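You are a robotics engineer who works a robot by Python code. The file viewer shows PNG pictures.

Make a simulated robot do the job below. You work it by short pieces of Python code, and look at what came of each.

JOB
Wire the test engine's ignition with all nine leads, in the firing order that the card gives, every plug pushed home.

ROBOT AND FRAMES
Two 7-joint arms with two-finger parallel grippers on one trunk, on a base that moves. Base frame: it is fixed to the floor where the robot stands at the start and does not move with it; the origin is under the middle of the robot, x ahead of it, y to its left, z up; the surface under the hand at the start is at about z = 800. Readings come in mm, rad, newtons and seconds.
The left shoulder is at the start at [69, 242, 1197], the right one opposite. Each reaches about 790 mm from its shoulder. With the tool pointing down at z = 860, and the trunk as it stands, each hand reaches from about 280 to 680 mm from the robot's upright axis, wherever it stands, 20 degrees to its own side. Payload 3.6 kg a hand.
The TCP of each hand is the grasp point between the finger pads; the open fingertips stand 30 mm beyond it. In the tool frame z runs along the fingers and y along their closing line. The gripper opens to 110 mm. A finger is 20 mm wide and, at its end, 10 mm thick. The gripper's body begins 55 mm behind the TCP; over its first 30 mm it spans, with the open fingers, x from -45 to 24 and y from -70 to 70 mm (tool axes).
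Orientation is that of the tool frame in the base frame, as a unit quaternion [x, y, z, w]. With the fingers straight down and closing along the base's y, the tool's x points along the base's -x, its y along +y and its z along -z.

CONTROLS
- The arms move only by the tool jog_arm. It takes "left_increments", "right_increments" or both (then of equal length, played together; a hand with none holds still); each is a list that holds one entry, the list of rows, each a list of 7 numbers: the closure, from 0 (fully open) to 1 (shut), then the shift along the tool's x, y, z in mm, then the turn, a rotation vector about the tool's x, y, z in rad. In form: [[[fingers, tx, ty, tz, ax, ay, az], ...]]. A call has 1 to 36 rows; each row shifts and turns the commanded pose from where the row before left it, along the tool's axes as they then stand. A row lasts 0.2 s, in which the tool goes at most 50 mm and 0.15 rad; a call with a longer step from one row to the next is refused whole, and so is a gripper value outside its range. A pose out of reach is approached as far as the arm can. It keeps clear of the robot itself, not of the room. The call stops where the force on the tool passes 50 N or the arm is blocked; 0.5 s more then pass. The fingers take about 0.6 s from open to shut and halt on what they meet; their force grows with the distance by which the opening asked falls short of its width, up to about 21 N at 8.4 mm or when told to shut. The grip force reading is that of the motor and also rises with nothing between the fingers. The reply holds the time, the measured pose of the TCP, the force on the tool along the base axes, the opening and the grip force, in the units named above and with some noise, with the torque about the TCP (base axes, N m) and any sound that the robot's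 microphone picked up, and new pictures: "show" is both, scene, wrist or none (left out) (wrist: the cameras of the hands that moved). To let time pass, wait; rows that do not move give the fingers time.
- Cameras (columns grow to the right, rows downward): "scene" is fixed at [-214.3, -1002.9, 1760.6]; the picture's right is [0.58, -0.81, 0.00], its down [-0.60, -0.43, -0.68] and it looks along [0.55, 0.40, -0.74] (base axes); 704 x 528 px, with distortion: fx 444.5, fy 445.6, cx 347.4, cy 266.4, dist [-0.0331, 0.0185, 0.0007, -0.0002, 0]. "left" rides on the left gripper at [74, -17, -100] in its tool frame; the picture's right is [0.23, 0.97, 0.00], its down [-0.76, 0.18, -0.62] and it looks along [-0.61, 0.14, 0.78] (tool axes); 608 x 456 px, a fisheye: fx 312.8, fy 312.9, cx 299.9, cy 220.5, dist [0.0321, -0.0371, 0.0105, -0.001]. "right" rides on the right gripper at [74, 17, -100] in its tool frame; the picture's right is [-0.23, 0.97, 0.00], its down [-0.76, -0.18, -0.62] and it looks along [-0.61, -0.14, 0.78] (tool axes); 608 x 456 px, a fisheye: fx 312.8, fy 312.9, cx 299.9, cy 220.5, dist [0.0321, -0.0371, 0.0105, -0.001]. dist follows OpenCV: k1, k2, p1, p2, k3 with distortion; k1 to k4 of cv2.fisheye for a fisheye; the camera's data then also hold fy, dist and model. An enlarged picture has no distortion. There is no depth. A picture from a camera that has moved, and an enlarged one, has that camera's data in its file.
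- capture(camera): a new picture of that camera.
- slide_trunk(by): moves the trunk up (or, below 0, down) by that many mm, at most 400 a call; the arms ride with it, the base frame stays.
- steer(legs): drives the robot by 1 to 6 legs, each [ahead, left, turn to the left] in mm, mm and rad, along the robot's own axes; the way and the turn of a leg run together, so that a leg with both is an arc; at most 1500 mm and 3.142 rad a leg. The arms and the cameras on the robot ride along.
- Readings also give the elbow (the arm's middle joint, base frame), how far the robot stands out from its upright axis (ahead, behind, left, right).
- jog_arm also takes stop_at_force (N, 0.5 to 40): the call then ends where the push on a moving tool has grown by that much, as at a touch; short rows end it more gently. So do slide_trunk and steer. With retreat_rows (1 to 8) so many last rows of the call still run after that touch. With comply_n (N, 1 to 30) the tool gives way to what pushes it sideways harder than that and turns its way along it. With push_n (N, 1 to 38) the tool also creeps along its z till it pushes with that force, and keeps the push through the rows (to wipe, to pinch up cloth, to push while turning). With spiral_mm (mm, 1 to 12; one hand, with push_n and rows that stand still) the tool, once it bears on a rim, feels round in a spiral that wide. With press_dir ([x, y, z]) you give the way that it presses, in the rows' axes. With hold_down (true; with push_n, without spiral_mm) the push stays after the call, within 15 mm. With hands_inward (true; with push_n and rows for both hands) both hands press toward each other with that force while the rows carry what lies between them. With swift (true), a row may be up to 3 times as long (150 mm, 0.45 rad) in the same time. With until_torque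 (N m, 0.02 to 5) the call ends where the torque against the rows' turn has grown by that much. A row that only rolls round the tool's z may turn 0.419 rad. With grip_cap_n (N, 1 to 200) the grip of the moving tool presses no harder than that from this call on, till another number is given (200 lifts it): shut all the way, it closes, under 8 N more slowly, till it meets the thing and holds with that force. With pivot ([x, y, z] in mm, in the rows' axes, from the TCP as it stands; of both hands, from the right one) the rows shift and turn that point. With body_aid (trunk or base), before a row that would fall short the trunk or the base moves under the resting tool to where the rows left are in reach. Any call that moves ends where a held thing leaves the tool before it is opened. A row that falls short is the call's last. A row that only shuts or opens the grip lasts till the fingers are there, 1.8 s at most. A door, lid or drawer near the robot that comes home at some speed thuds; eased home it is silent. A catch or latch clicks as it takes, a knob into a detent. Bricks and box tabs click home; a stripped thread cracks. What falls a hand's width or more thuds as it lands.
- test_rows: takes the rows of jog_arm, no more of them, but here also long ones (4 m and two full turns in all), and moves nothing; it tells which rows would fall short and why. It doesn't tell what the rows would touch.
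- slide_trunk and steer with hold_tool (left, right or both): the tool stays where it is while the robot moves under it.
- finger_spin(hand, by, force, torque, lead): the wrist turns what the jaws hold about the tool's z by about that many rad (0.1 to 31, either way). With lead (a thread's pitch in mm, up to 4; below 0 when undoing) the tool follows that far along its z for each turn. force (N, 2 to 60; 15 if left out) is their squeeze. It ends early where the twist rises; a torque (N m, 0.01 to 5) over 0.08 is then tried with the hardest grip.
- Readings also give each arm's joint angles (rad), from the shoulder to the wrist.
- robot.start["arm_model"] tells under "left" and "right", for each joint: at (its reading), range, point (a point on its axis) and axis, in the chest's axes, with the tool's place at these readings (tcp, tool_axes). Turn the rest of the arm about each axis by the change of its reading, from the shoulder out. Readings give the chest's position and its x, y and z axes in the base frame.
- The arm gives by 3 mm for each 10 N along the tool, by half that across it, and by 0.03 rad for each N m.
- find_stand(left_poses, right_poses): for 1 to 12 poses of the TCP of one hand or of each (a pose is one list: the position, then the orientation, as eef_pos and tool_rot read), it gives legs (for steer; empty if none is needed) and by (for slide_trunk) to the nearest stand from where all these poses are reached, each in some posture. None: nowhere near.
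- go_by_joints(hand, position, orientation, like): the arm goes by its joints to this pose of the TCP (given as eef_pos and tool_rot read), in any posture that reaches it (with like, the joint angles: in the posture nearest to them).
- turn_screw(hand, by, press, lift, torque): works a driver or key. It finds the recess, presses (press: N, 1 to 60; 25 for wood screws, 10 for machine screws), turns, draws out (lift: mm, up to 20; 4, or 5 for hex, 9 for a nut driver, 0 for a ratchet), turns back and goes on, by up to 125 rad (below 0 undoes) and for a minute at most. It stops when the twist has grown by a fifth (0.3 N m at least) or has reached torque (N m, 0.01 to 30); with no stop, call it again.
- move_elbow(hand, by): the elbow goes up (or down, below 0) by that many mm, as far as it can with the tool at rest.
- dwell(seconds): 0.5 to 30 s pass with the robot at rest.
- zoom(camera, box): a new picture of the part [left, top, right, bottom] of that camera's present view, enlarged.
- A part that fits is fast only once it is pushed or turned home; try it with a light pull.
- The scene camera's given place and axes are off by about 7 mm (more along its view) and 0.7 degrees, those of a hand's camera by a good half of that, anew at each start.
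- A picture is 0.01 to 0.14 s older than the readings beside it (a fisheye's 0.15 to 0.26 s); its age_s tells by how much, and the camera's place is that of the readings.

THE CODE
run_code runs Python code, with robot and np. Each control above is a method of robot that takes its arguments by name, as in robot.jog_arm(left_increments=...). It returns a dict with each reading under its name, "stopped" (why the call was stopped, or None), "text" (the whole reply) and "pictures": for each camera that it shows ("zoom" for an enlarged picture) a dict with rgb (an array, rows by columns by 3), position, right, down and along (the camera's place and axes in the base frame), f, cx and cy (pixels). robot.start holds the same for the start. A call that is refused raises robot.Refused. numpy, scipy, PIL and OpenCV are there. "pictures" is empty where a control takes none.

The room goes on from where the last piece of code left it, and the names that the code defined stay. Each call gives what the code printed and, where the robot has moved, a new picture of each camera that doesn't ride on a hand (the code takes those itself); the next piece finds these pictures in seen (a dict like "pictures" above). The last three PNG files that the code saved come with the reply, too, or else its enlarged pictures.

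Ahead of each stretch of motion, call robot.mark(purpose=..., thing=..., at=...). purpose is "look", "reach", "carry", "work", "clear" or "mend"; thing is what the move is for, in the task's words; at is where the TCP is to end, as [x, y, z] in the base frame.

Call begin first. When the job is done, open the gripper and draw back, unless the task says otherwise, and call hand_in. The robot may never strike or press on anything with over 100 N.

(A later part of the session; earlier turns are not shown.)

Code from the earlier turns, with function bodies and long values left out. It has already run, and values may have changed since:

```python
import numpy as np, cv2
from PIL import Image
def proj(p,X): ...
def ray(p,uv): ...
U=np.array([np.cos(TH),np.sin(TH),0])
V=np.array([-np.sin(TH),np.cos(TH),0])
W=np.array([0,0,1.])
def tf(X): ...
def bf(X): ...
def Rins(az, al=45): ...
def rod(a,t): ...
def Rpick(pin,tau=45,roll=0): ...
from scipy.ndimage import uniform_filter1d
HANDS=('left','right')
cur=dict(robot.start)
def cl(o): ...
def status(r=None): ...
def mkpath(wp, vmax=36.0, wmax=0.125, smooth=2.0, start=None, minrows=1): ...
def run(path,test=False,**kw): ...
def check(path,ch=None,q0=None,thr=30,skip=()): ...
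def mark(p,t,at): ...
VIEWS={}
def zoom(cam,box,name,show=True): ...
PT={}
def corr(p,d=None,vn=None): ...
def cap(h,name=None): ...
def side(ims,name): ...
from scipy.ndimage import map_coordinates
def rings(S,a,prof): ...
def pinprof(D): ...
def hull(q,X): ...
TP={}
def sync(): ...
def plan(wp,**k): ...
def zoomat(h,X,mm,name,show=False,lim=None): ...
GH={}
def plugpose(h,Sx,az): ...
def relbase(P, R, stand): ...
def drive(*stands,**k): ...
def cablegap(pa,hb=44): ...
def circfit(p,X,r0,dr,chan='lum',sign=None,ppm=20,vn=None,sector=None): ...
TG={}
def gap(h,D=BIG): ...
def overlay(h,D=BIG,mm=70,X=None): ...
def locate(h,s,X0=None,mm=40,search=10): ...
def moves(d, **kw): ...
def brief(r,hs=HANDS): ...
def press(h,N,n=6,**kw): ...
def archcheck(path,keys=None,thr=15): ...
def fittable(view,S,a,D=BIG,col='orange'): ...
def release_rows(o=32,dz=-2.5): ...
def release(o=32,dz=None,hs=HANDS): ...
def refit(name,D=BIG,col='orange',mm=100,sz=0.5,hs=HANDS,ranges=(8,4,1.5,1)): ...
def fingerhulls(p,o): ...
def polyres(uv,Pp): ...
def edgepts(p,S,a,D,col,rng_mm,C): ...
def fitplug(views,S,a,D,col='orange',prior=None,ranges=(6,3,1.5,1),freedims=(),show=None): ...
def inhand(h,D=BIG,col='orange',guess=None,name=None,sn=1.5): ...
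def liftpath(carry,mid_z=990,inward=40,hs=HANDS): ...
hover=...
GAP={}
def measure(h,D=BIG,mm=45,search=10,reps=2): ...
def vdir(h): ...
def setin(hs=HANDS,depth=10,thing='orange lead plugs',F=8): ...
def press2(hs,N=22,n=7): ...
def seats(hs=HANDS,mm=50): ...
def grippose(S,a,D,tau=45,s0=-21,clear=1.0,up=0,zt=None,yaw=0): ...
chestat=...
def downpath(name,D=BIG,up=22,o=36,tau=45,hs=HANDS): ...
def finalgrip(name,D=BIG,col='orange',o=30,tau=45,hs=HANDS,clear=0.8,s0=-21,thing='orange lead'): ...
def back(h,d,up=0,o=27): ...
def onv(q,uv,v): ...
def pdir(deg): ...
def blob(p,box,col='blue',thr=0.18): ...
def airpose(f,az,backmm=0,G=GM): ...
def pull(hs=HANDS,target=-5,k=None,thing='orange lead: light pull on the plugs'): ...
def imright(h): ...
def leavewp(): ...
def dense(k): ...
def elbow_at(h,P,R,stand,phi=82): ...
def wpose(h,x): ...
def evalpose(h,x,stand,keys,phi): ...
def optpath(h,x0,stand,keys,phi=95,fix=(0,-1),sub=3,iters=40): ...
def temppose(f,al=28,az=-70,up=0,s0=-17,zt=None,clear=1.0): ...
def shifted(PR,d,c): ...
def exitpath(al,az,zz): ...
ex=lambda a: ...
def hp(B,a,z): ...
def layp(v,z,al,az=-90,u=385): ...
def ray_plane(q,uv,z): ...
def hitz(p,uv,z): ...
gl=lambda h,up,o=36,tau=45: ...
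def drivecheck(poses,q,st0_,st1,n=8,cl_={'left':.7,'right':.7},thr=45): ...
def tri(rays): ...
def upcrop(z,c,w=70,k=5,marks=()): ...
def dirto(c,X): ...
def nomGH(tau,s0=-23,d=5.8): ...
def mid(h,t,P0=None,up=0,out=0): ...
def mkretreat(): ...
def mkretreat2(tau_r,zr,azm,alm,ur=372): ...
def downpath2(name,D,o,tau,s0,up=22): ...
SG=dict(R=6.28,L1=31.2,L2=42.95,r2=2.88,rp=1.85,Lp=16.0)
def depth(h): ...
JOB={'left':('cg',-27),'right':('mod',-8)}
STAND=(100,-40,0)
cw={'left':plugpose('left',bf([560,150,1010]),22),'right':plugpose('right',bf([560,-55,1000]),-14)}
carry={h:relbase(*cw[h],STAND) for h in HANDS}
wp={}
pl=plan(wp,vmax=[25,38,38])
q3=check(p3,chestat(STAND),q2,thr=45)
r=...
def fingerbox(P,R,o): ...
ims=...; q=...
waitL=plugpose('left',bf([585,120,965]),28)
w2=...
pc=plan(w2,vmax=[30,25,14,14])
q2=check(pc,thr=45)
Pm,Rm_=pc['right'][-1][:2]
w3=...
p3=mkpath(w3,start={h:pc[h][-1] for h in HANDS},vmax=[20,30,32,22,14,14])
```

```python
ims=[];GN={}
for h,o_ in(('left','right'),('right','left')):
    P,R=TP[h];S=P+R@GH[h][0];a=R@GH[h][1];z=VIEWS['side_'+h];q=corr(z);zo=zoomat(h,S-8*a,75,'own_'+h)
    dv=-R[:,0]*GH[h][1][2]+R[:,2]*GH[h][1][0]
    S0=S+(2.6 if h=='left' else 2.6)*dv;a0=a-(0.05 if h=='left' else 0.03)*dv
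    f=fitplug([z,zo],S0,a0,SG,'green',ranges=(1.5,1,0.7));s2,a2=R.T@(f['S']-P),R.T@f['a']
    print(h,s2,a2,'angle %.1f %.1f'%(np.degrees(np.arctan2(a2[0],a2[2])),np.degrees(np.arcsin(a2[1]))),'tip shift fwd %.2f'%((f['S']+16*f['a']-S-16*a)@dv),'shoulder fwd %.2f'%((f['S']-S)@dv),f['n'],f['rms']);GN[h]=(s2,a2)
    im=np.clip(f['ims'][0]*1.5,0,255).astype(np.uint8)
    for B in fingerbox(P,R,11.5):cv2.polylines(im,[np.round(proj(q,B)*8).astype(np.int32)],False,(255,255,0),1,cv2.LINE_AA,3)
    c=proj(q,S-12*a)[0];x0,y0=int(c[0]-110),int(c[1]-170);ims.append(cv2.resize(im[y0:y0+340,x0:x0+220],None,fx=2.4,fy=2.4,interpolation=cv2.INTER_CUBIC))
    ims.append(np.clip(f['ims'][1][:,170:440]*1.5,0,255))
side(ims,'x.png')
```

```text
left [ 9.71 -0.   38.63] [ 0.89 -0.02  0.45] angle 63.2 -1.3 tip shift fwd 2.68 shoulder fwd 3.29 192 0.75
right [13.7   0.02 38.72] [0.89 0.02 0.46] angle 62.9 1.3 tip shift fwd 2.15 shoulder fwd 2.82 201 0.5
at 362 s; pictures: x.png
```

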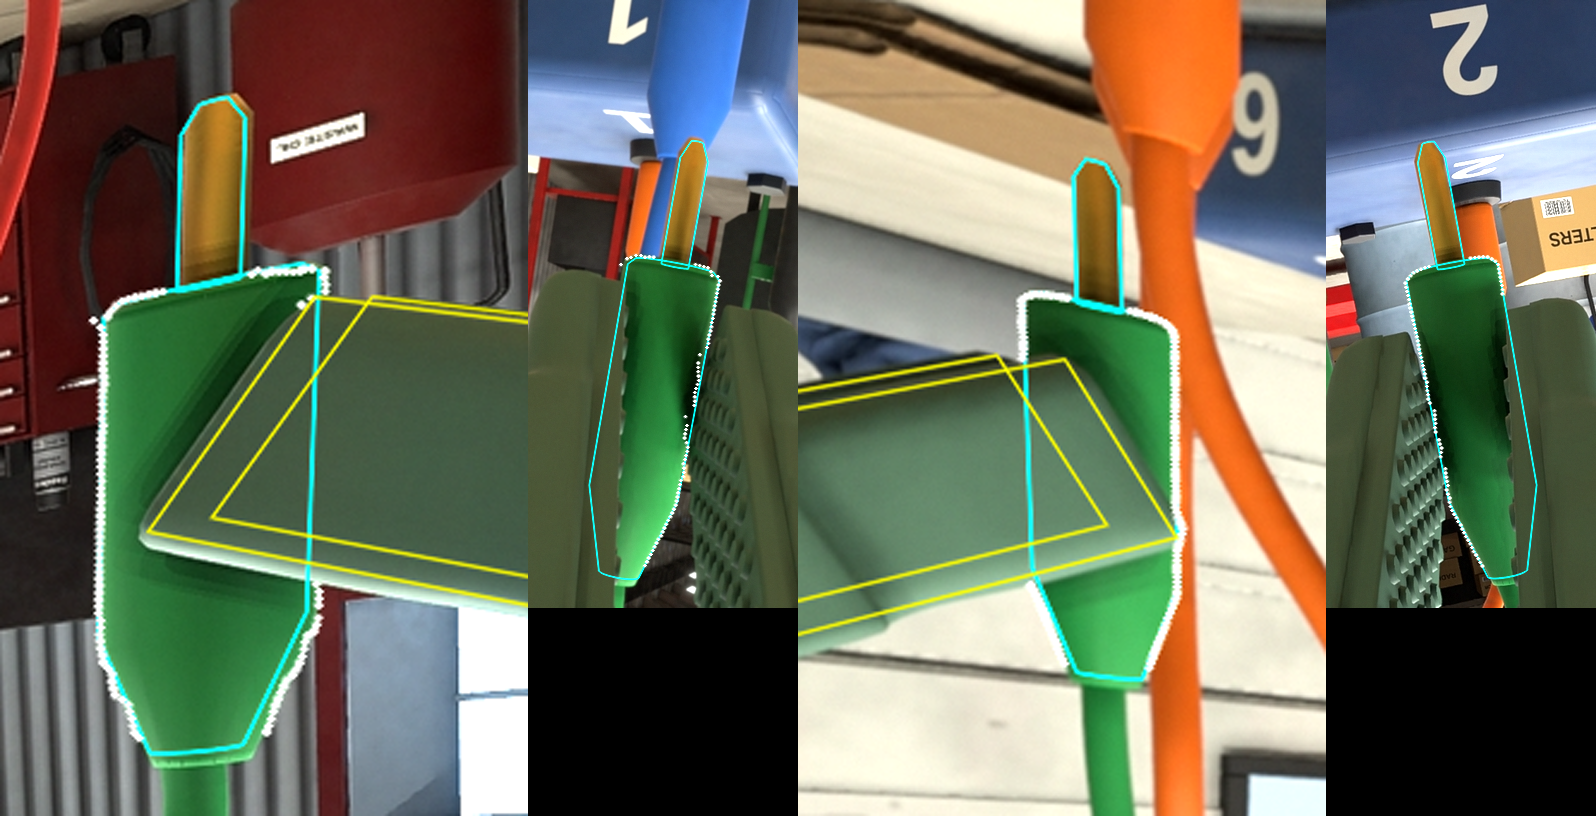

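```python
ims=[]
for h in HANDS:
    s,a=GN[h];a=np.array([a[0],GH[h][1][1],a[2]]);a/=np.linalg.norm(a);s=np.array([s[0],GH[h][0][1],s[2]])
    f=inhand(h,SG,'green',guess=(s,a),sn=0.03);ims.append(f['ims'][0]);s2,a2=GH[h];a3=np.array([a[0],a2[1],a[2]]);GH[h]=(s2,a3/np.linalg.norm(a3));print(depth(h))
waitL=plugpose('left',bf([585,120,965]),28)
w2={'left':[plugpose('left',bf([575,135,990]),25),waitL,waitL],'right':[plugpose('right',bf([625,-25,950]),-12),hover('right',35,2),hover('right',10)]}
pc=plan(w2,vmax=[28,22,13]);check(pc,thr=45);rt=run(pc,test=True)
if 'every row' in rt['text']:
    mark('carry','green lead to the module',w2['right'][-1][0]);r=run(pc);status(r)
    measure('right',SG,mm=32,search=7)
    side([overlay('right',SG,55),zoomat('left',PT['mod']+8*W,55,'x_mod')['rgb'],cap('left')['rgb']],'ov.png')
```

```text
left in hand: shoulder [ 9.93 -0.06 38.74] angle 62.7 -1.3 tip [24.15 -0.43 46.07] 77 0.65
1.2
right in hand: shoulder [13.72  0.03 38.73] angle 62.2 1.1 tip [27.88  0.35 46.18] 90 0.65
3.04
check 10 {'hands': (59.4, 8), ('right', 'body', 'dist'): (42.2, 10), ('right', 'finger', 'module'): (38.3, 10)}
10 rows: every row is in reach
left tcp(t) [558.8 134.4 991.2] F [-0.5  0.4 -0.1] open 11.5 gf 20.9 q [ 0.19  0.81 -0.7   2.09  0.25 -0.72  0.87] el [ 206.  416. 1091.]
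right tcp(t) [619.1 -17.5 913.2] F [-0.1  0.3 -0.2] open 11.6 gf 21.4 q [ 0.53  0.11 -1.13  1.38 -0.25 -1.04  1.5 ] el [ 291. -287. 1049.]
base [100.5 -35.1] -1.2 chest z 1316.7 t 364.1
right mod score 0.96 r 3.115 n 120 res 0.024 vs map [ 3.56  1.87 -0.55] gap [  3.64  -1.05 -10.12] along 3.3 side -1.8 tilt 0.1
right mod score 0.96 r 3.117 n 120 res 0.023 vs map [ 3.5   1.87 -0.53] gap [  3.58  -1.05 -10.1 ] along 3.3 side -1.8 tilt 0.1
at 364 s; pictures: scene, ov.png
```

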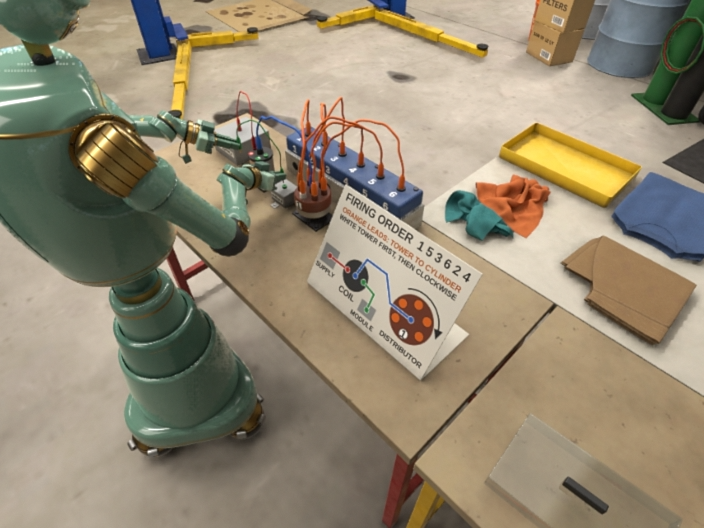

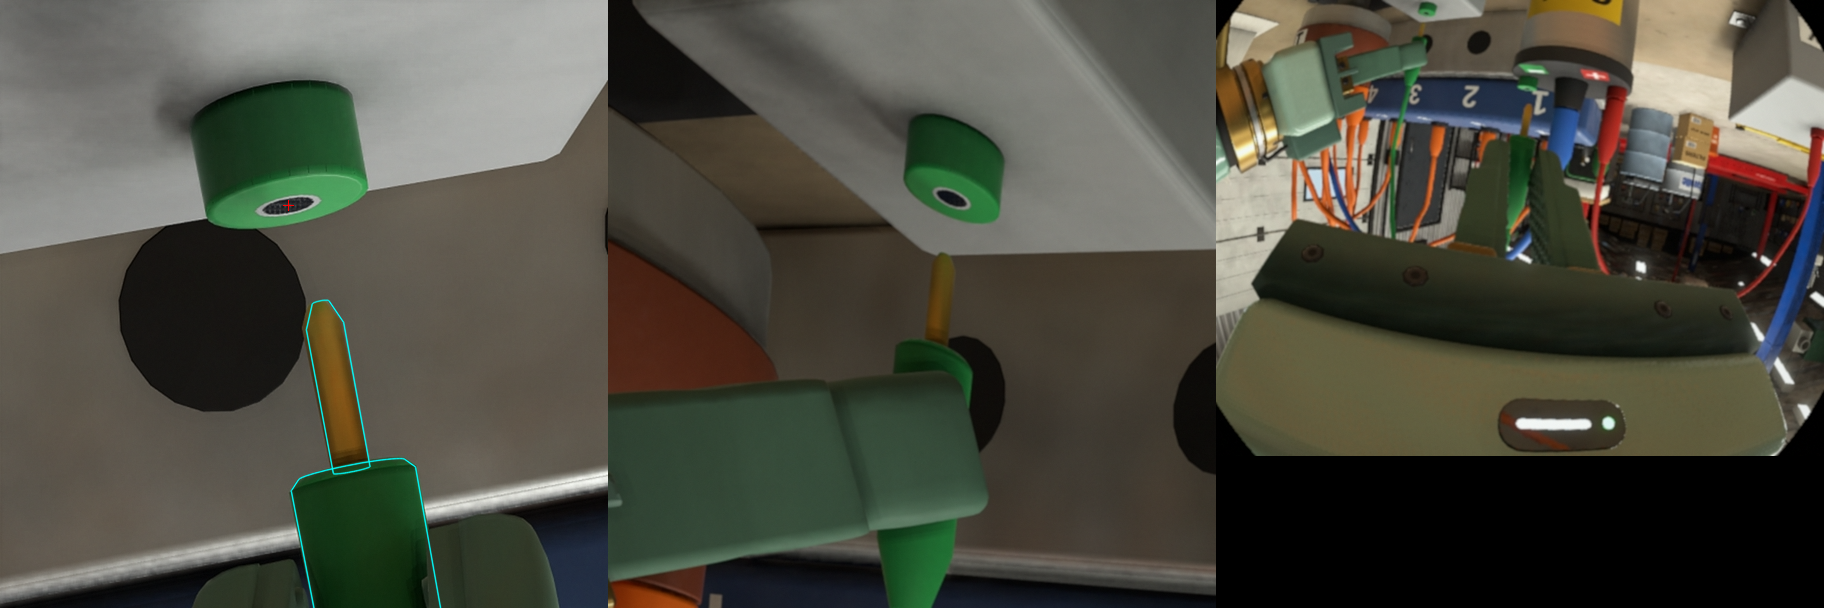

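```python
def collar(z,X,Rc,col='green'):
    q=corr(z);c=q['position'];d=(X-c)*[1,1,0];d/=np.linalg.norm(d);n=np.cross(W,d);im=np.asarray(z['rgb']).astype(np.float32)
    G=cv2.GaussianBlur((im[...,1]-im[...,0])*(1 if col=='green' else -1),(0,0),1.0);es=[]
    for dz in np.arange(1.5,6,0.5):
        t=np.arange(-11,11,0.02);uv=proj(q,X-dz*W+np.outer(t,n));v=map_coordinates(G,[uv[:,1],uv[:,0]],order=1);gr=np.gradient(uniform_filter1d(v,9));e=[]
        for sg in(-1,1):
            m=(np.abs(t-sg*Rc)<1.2);w=np.maximum(-sg*gr*m-0.5*(-sg*gr*m).max(),0);e.append((t*w).sum()/w.sum())
        es.append(e)
    es=np.array(es);return np.median(es[:,1]-es[:,0])/2,np.median(es.mean(1))
zx=VIEWS['x_mod'];qx=corr(zx);sync();P,R=TP['right'];S=P+R@GH['right'][0];a=R@GH['right'][1];tip=S+16*a;cR=corr(cap('right'))['position']
Xr=hitz(zx,(343,198.5),tf(TG['right'])[2]);o=circfit(zx,Xr,3.16,0.6,sign=1);uvr=proj(qx,o[0])[0];print('ring px',uvr,o[1:])
T_,e1=tri([dirto(cR,tip),ray(qx,(336,254))]);S_,e2=tri([dirto(cR,TG['right']),ray(qx,uvr)])
g=S_-T_;d=vdir('right');print('tri gap',tf(g),e1,e2,'tip shift',tf(T_-tip),'socket shift',tf(S_-TG['right']),'along %.2f side %.2f'%(g@d,g@np.cross(W,d)));GX=g
z=zoomat('right',TG['right'],32,'c_mod');print('collar',collar(z,TG['right'],8),np.linalg.norm(TG['right']-cR))
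im,o_=upcrop(zx,(338,240),w=70,k=5,marks=[(hull(qx,rings(T_-16*a,a,pinprof(SG))),(0,255,255)),(proj(qx,rings(S_,W,[(0,3.15)])),(255,255,0))]);side([np.clip(im*1.4,0,255)],'x.png')
```

```text
ring px [343.29 198.16] (np.float64(3.2100818638798403), 120, np.float64(0.06016508329264596))
tri gap [ 1.67 -1.17 -9.58] [0.21, 0.21] [0.31, 0.31] tip shift [-1.83 -0.1   0.16] socket shift [-3.74 -0.22  0.69] along 1.39 side -1.49
collar (np.float64(8.069248030854535), np.float64(-0.001507733977004655)) 152.12957158791383
at 364 s; pictures: x.png
```

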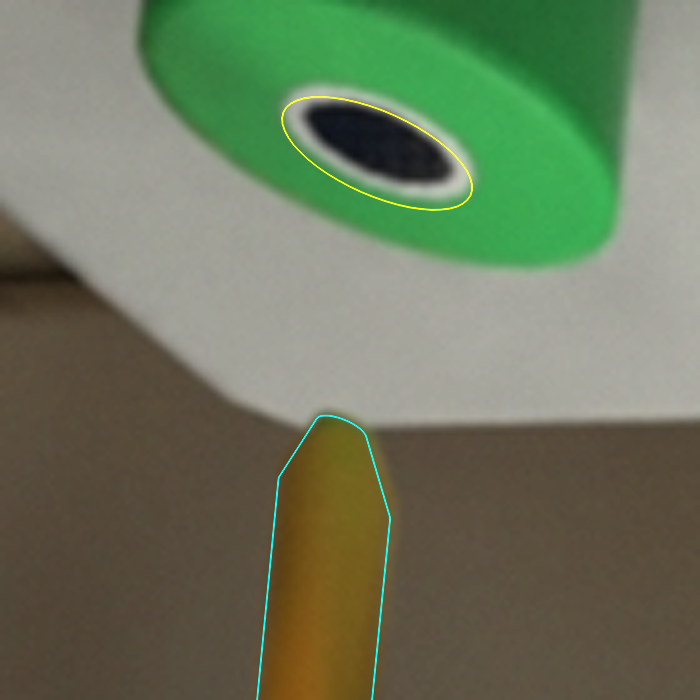

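```python
GAP['right']=GX.copy();BIAS={'left':0,'right':0}
r=setin(hs=['right'],depth=9,F=6,thing='green lead plug into the module')
side([zoomat('right',TG['right'],40,'seatr')['rgb'],zoomat('left',PT['mod']+12*W,55,'x_mod2')['rgb']],'seat.png')
```

```text
stopped: None
  right tcp [620.1 -17.3 897.3] F [-1.7  0.2  1.9] meanF None M [0.05, 0.01, 0.06] open 11.6
  > right joints allow a turn about the tool's z of: [1.396, -5.76]
   right along force -1.6 side 0.5
at 366 s; pictures: scene, seat.png
```

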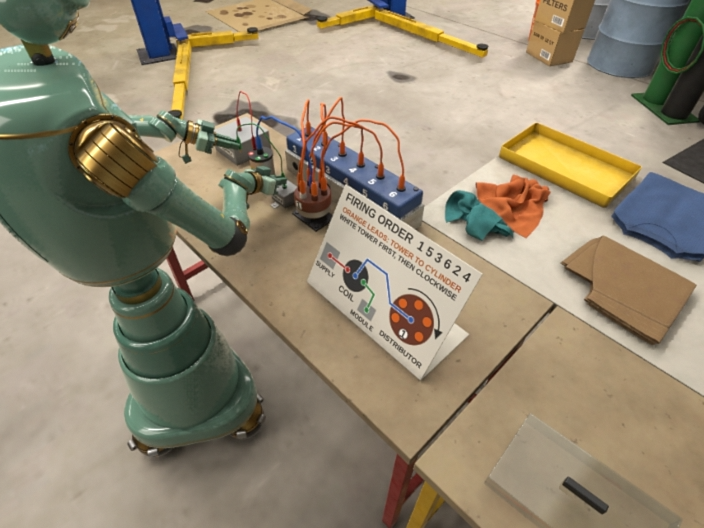

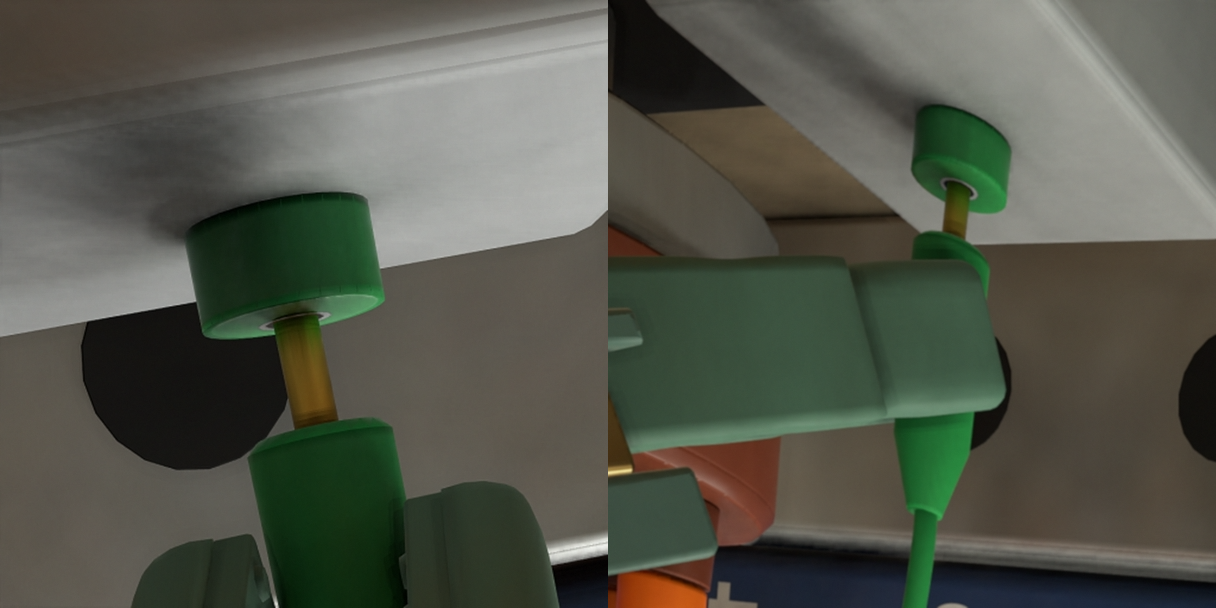

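```python
sync();mark('work','green lead plug: press home in the module',TP['right'][0]-10*W)
r=press2(['right'],N=19,n=8)
if 'snap' in r['text']:
    r=pull(['right'],target=-4.5,k={'right':1.95},thing='green lead: light pull on the plug')
side([zoomat('right',TG['right'],40,'seatr')['rgb'],zoomat('left',PT['mod']+12*W,55,'x_mod2')['rgb'],inhand('left',SG,'green',sn=0.03)['ims'][0]],'seat.png')
```

```text
stopped: None
  right tcp [621.3 -19.3 886.4] F [ 1.1 -1.7 18. ] meanF [-0.9 -0.7 10.9] M [0.1, -0.42, -0.01] open 11.6
  > right joints allow a turn about the tool's z of: [1.222, -5.76]
  > heard: snap
stopped: None
  right tcp [620.3 -18.3 888.1] F [-1.7 -0.1 -7.9] meanF [-1.1 -0.3 -6.6] M [0.05, 0.2, 0.0] open 11.6
  > right joints allow a turn about the tool's z of: [1.222, -5.76]
{'right': 2.24}
rise {'right': 1.7}
left in hand: shoulder [ 9.92 -0.45 38.73] angle 62.9 -1.9 tip [24.16 -0.98 46.01] 81 0.51
at 369 s; pictures: scene, seat.png
```

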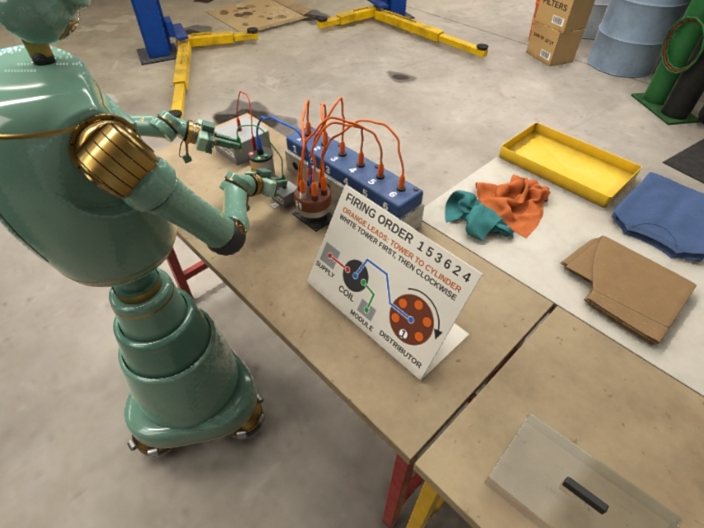

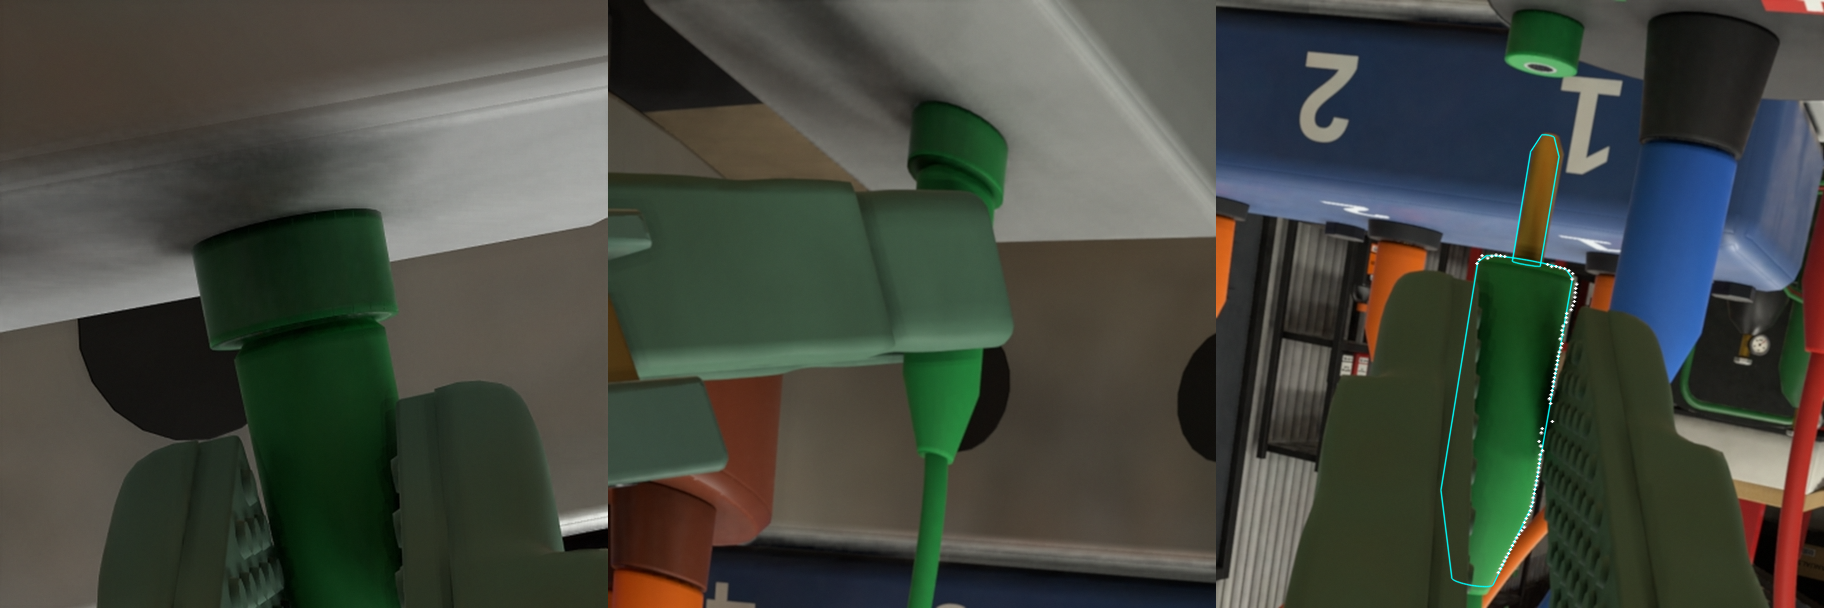

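```python
GH['left']=(np.array([9.93,-0.3,38.74]),GH['left'][1])
def mk3():
    Pm,Rm_=TP['right'];PL,RL=TP['left']
    return {'left':[(PL,RL),plugpose('left',bf([600,100,978]),10),plugpose('left',bf([636,79,978]),-23),hover('left',30,3),hover('left',9)],
        'right':[(Pm-38*Rm_[:,2],Rm_,cl(24)),(Pm-95*Rm_[:,2]+5*W-35*V,Rm_,cl(24)),(bf([505,-170,948]),Rins(-16,56),cl(24)),(bf([503,-182,950]),Rins(-16,55),cl(24)),None]}
sync();p3=plan(mk3(),vmax=[20,30,30,20,13]);check(p3,thr=45);archcheck(p3,thr=30);rt=run(p3,test=True)
if 'every row' in rt['text']:
    mark('clear','green lead plug in the module',p3['right'][-1][0]);r=release(24,hs=['right']);sync()
    p3=plan(mk3(),vmax=[20,30,30,20,13])
    mark('carry','green lead to the coil',p3['left'][-1][0]);r=run(p3);status(r)
    measure('left',SG,mm=32,search=7)
    side([overlay('left',SG,55),zoomat('right',PT['cg']+8*W,55,'x_cg')['rgb'],cap('right')['rgb']],'ov.png')
```

```text
check 14 {('right', 'cam', 'table'): (43.1, 0), ('right', 'body', 'dist'): (35.4, 0), ('right', 'finger', 'module'): (12.5, 0), 'hands': (54.7, 5), ('left', 'finger', 'coil'): (22.0, 14)}
arches {('left', 'B'): (7.8, 14, [656.0, 122.0, 971.0])}
14 rows: every row is in reach
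left tcp(t) [631.7  73.  973.5] F [0.4 0.1 0.6] open 11.5 gf 21.4 q [ 0.3  -0.11 -0.56  1.54 -0.5  -1.51  1.53] el [ 248.  154. 1025.]
right tcp(t) [ 505.6 -180.7  950.2] F [ 0.6 -0.2 -0.2] open 23.6 gf 0.0 q [ 0.3   0.75 -1.04  2.14  0.09 -1.14  1.38] el [ 211. -472. 1084.]
base [100.5 -35.1] -1.2 chest z 1317.5 t 372.8
left cg score 0.89 r 3.076 n 120 res 0.055 vs map [-0.11  0.47 -0.99] gap [-0.94  2.28 -9.12] along 0.2 side 2.5 tilt 0.2
left cg score 0.90 r 3.077 n 120 res 0.056 vs map [-0.17  0.42 -0.97] gap [-1.01  2.23 -9.1 ] along 0.1 side 2.4 tilt 0.2
at 373 s; pictures: scene, ov.png
```

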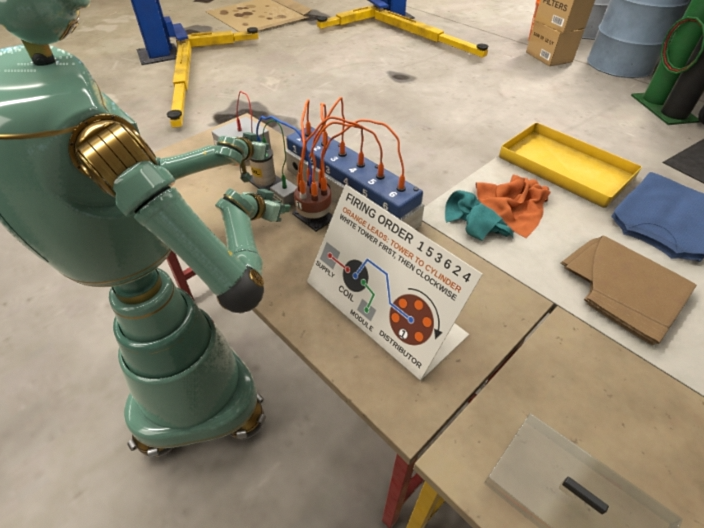

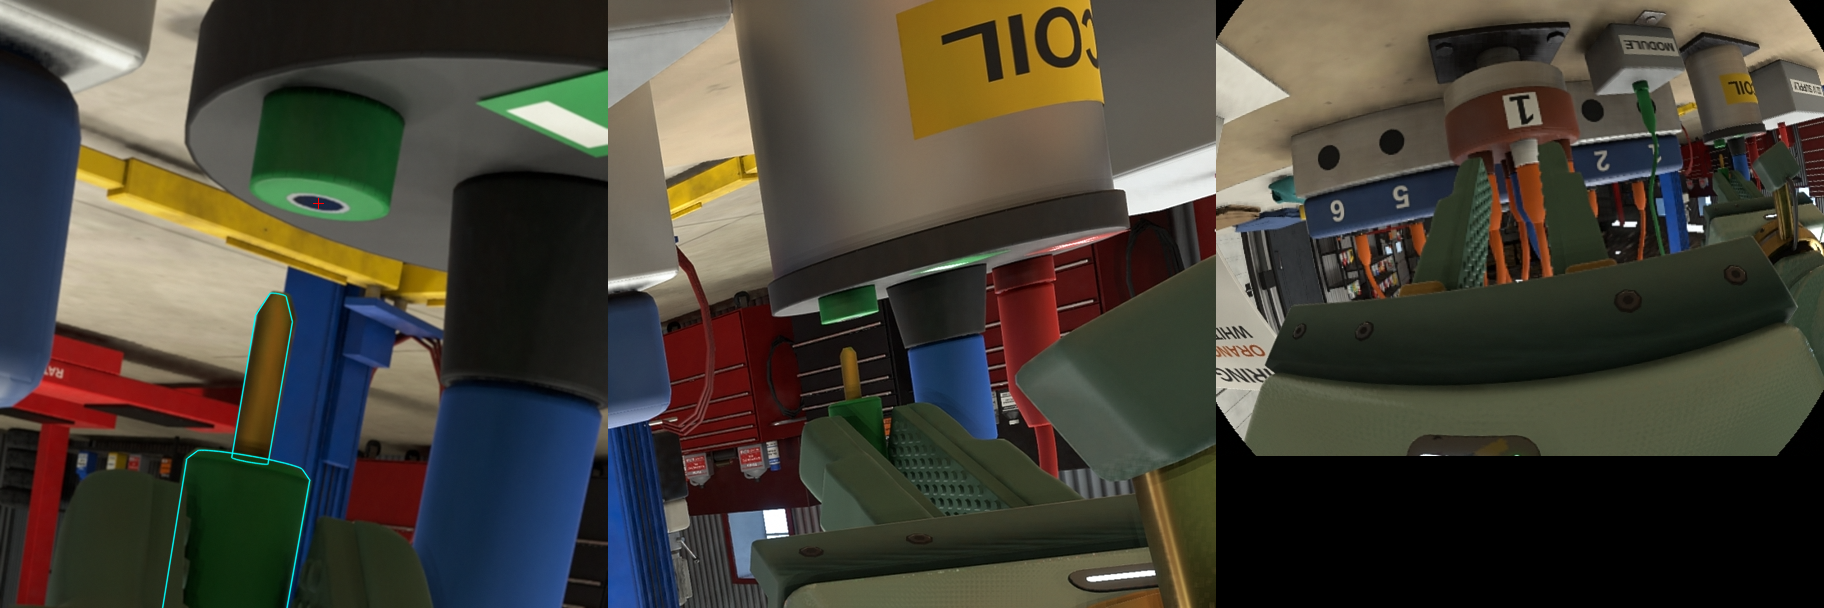

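```python
zx=VIEWS['x_cg'];qx=corr(zx);sync();P,R=TP['left'];S=P+R@GH['left'][0];a=R@GH['left'][1];tip=S+16*a;cL=corr(cap('left'))['position']
z=zoomat('left',TG['left'],32,'c_cg');rc,cc_=collar(z,TG['left'],7);Xc=cL+(TG['left']-cL)*6.98/rc;g=Xc-tip;d=vdir('left');print('collar',rc,cc_,'gap',tf(g),'along %.2f side %.2f'%(g@d,g@np.cross(W,d)))
ms=[(hull(qx,rings(S,a,pinprof(SG))),(0,255,255)),(hull(qx,rings(Xc,W,[(0,7),(-8,7)])),(255,255,0))]
im,o_=upcrop(zx,(242,340),w=60,k=7,marks=ms);im0,_=upcrop(zx,(242,340),w=60,k=7);print(o_,proj(qx,tip),proj(qx,Xc),tf(dirto(qx['position'],tip)[1]),tf(dirto(cL,tip)[1]))
side([np.clip(im*1.5,0,255),np.clip(im0*2.0,0,255)],'x.png')
```

```text
collar 6.9107935172088535 -0.00691510824074637 gap [ 0.23  3.09 -9.47] along 1.61 side 2.65
(182, 280, 7) [[236.33 342.72]] [[239.53 310.87]] [ 0.68  0.73 -0.05] [ 0.82  0.55 -0.18]
at 373 s; pictures: x.png
```

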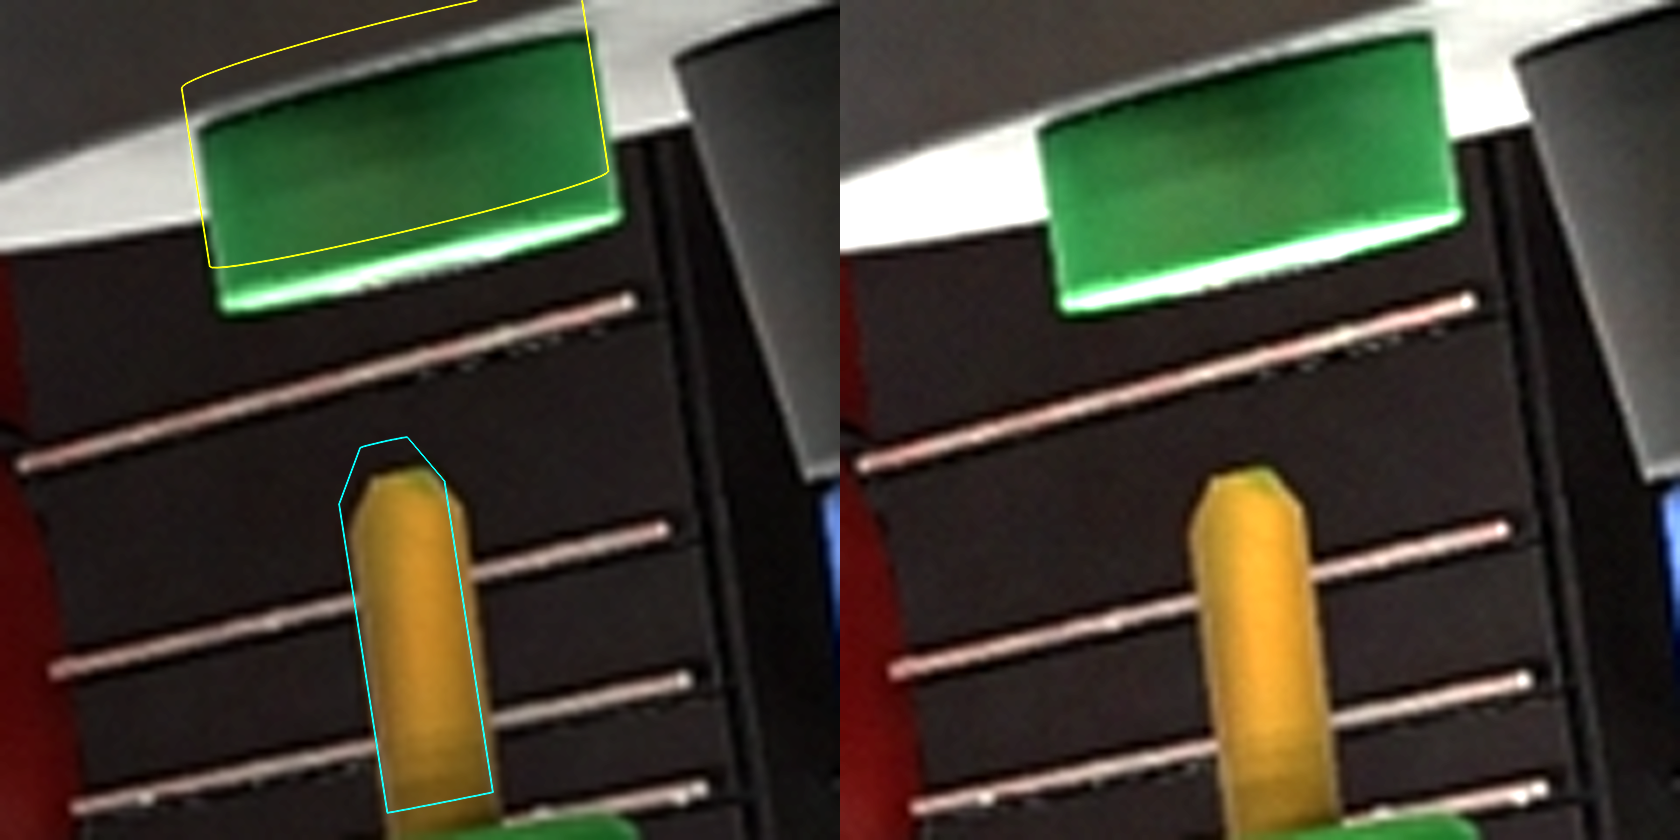

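```python
d=vdir('left');GAP['left']=0.9*d+2.35*np.cross(W,d)-9.2*W
r=setin(hs=['left'],depth=9,F=5,thing='green lead plug into the coil')
side([zoomat('left',TG['left'],40,'seatl')['rgb'],zoomat('right',PT['cg']+12*W,55,'x_cg2')['rgb']],'seat.png')
```

```text
stopped: None
  left tcp [632.8  75.8 955.2] F [ 1.  -0.4  3.9] meanF None M [-0.03, -0.14, -0.07] open 11.5
  > left joints allow a turn about the tool's z of: [6.109, -0.175]
   left along force 0.7 side -0.8
at 374 s; pictures: scene, seat.png
```

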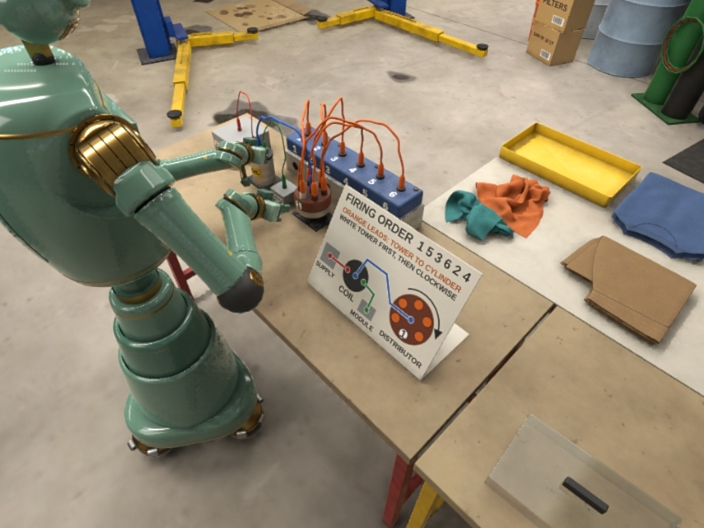

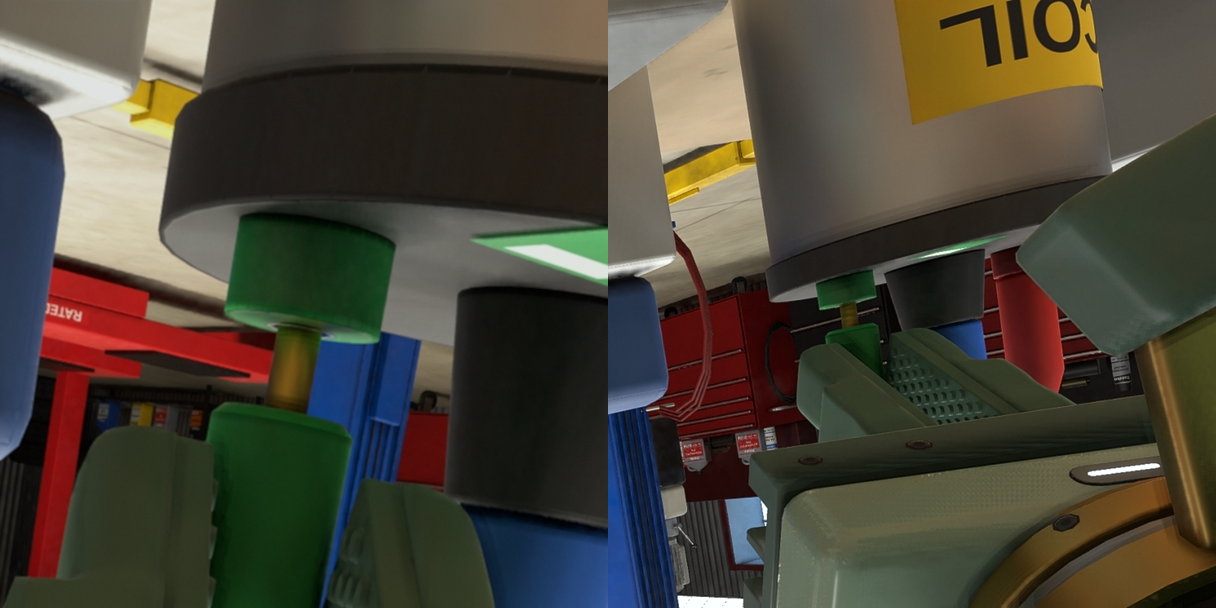

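```python
sync();mark('work','green lead plug: press home in the coil',TP['left'][0]-7*W)
r=press2(['left'],N=19,n=8)
im0=zoomat('left',TG['left']+8*W,40,'seatl0')['rgb']
if 'snap' in r['text']:
    r=pull(['left'],target=-4,k={'left':2.2},thing='green lead: light pull on the plug')
side([im0,zoomat('left',TG['left']+8*W,40,'seatl')['rgb'],zoomat('right',PT['cg']+12*W,55,'x_cg2')['rgb']],'seat.png')
```

```text
stopped: None
  left tcp [631.2  76.  949.4] F [ 1.4 -0.  18.3] meanF [ 1.6 -0.8 11.4] M [0.11, -0.5, 0.0] open 11.5
  > left joints allow a turn about the tool's z of: [6.109, 0.0]
  > heard: snap
stopped: None
  left tcp [631.1  76.1 949. ] F [ 3.7 -1.1 -1.5] meanF [ 3.6 -1.  -2. ] M [-0.07, -0.06, -0.1] open 11.5
  > left joints allow a turn about the tool's z of: [6.109, 0.0]
{'left': 1.95}
stopped: None
  left tcp [631.   76.  949.1] F [ 4.2 -1.2 -3.4] meanF [ 3.5 -1.4 -4.2] M [-0.09, 0.02, -0.05] open 11.5
  > left joints allow a turn about the tool's z of: [6.109, 0.0]
rise {'left': -0.3}
at 378 s; pictures: scene, seat.png
```

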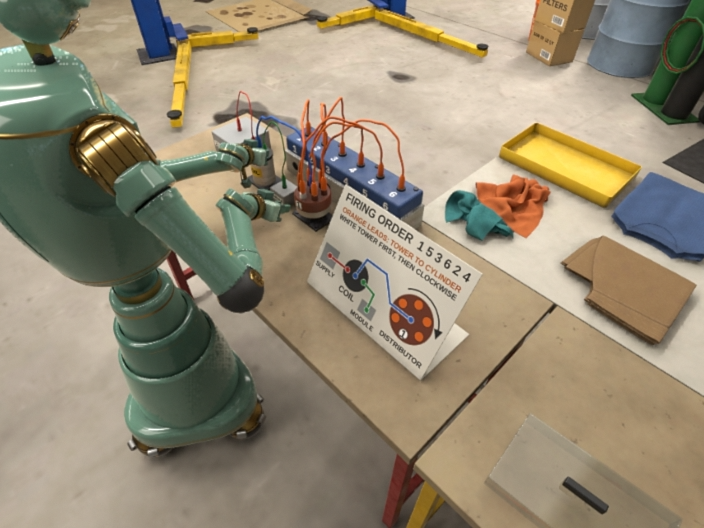

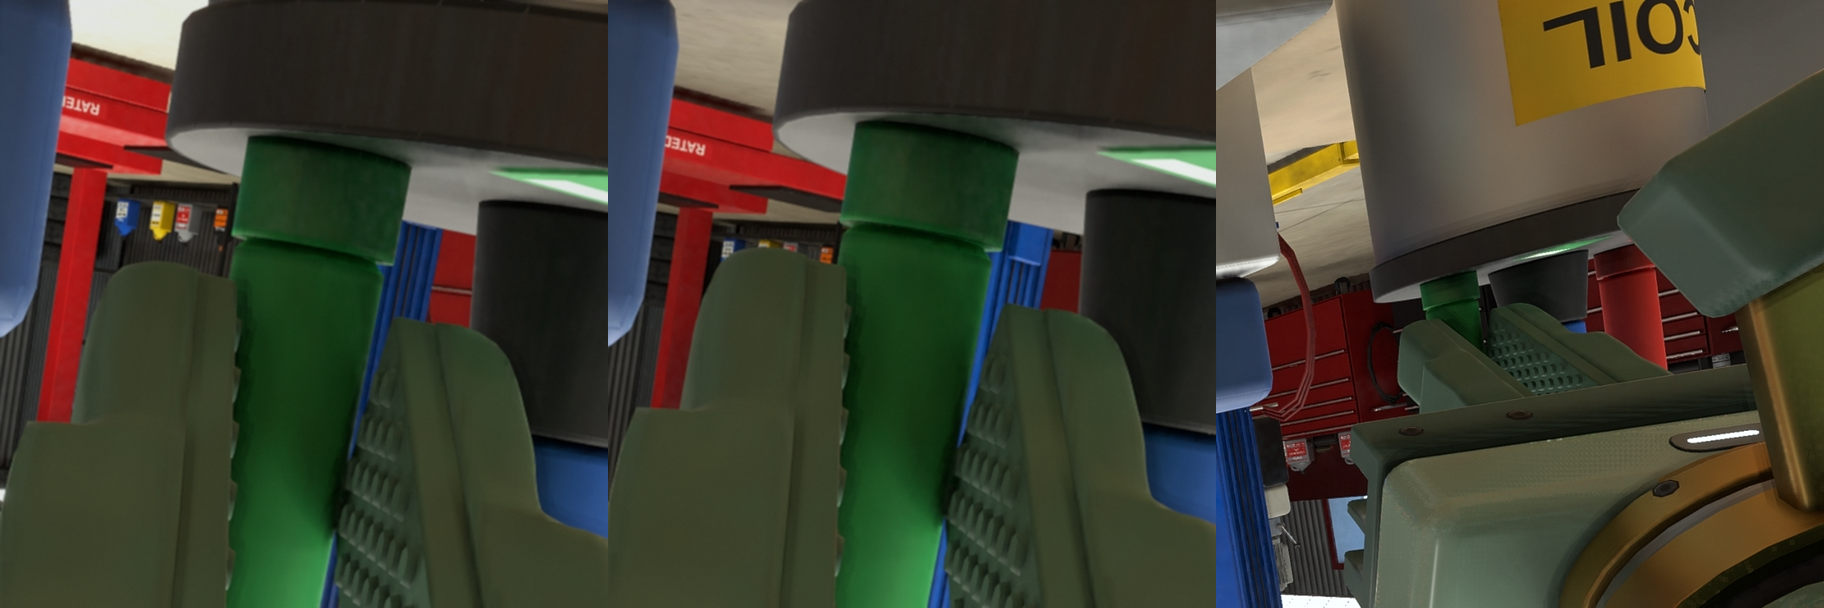

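```python
def mk4():
    Pm,Rm_=TP['left'];PR,RR=TP['right']
    return {'left':[(Pm-36*Rm_[:,2],Rm_,cl(18.5)),(Pm-80*Rm_[:,2]+22*V,rod(W,np.radians(-6))@Rm_,cl(24)),(bf([490,150,1020]),Rins(8,48),cl(100))],
        'right':[(PR,RR,cl(24)),(PR-15*U-8*V+15*W,RR,cl(45)),(bf([475,-210,1010]),Rins(-16,48),cl(100))]}
sync();p4=plan(mk4(),vmax=[16,28,34]);check(p4,thr=45);archcheck(p4,thr=30);rt=run(p4,test=True)
if 'every row' in rt['text']:
    mark('clear','green lead plug in the coil',p4['left'][-1][0]);r=release(18.5,hs=['left']);brief(r,['left']);sync()
    p4=plan(mk4(),vmax=[16,28,34]);r=run(p4);status(r);brief(r)
    side([cap('left','lF')['rgb'][::-1,::-1],cap('right','rF')['rgb'][::-1,::-1]],'hands.png')
```

```text
check 11 {('left', 'finger', 'coil'): (10.9, 0), 'hands': (53.3, 3)}
arches {('left', 'B'): (6.5, 0, [656.0, 122.0, 945.0])}
11 rows: every row is in reach
stopped: None
  left tcp [632.1  75.6 949.2] F [-0.3  0.   0.7] meanF None M [0.02, 0.02, -0.03] open 18.7
  > left joints allow a turn about the tool's z of: [6.109, 0.0]
left tcp(t) [ 493.4  147.7 1021. ] F [ 0.1  0.3 -0.7] open 99.8 gf 0.1 q [-0.07  0.41 -0.37  2.42  0.47 -1.62  0.95] el [ 143.  320. 1023.]
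right tcp(t) [ 475.4 -210.5 1009.2] F [-0.3  0.4 -0.8] open 99.9 gf 0.0 q [ 0.34  0.9  -0.94  2.41  0.47 -1.41  1.37] el [ 207. -506. 1113.]
base [100.5 -35.1] -1.2 chest z 1317.5 t 381.6
stopped: None
  left tcp [ 493.4  147.7 1021. ] F [ 0.1  0.3 -0.7] meanF None M [-0.02, 0.0, 0.0] open 99.8
  right tcp [ 475.4 -210.5 1009.2] F [-0.3  0.4 -0.8] meanF None M [-0.01, 0.02, 0.0] open 99.9
  > left joints allow a turn about the tool's z of: [5.585, -1.047]
  > right joints allow a turn about the tool's z of: [2.618, -5.411]
at 382 s; pictures: scene, hands.png
```

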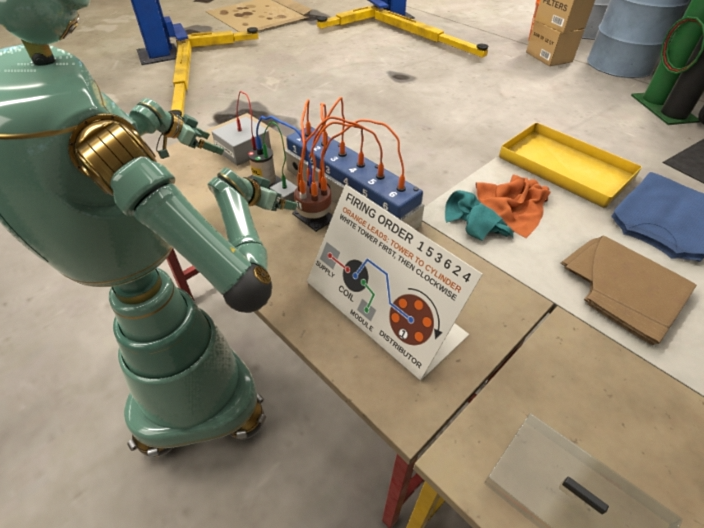

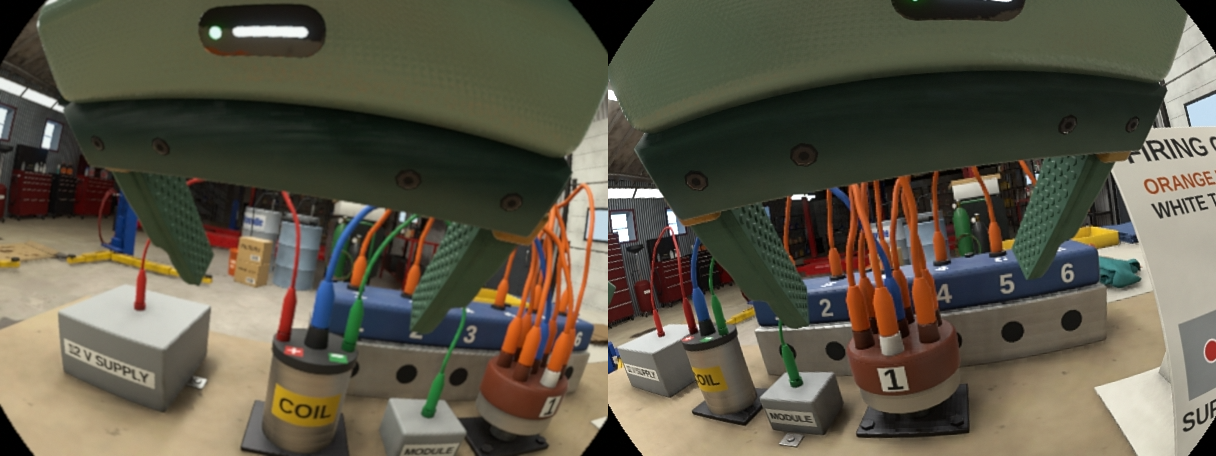

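```python
from PIL import ImageDraw
def seatim(cam,s,mm=62):
    z=zoomat(cam,PT[s]+8*W,mm,'fin_%s_%s'%(cam,s));q=corr(z);im=np.asarray(z['rgb']).astype(np.uint8)
    a,b=proj(q,PT[s]+8*W)[0],proj(q,PT[s]+28*W)[0];k=np.linalg.norm(b-a)/20;ang=np.degrees(np.arctan2(b[0]-a[0],-(b[1]-a[1])))
    M=cv2.getRotationMatrix2D((float(a[0]),float(a[1])),ang,6.0/k);M[:,2]+=np.array([150,150])-a
    o=Image.fromarray(np.clip(cv2.warpAffine(im,M,(300,300),flags=cv2.INTER_CUBIC)*1.35,0,255).astype(np.uint8));ImageDraw.Draw(o).text((4,4),s+' '+cam,fill=(255,255,0));return np.asarray(o)
rows=[[('left','sup'),('left','cr'),('left','cc'),('left','cg'),('right','mod'),('right','white')],
      [('left','c1'),('left','c2'),('right','c3'),('scene','c4'),('right','c5'),('right','c6')],
      [('right','t2'),('left','t3'),('scene','t4'),('scene','t5'),('right','t6'),('scene','tc')]]
Image.fromarray(np.vstack([np.hstack([seatim(c,s) for c,s in r_]) for r_ in rows])).save('all.png')
z1=zoom('scene',[215,80,435,245],'fin1',False);z2=zoom('scene',[295,175,495,385],'fin2',False);z3=zoom('scene',[278,160,350,225],'fin3',False)
side([z1['rgb'],z2['rgb']],'s1.png');side([z3['rgb'],zoomat('left',PT['tc']+15*W,130,'fin4')['rgb'][::-1,::-1],zoomat('right',PT['tc']+15*W,130,'fin5')['rgb'][::-1,::-1]],'s2.png')
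```

```text
at 382 s; pictures: all.png, s1.png, s2.png
```

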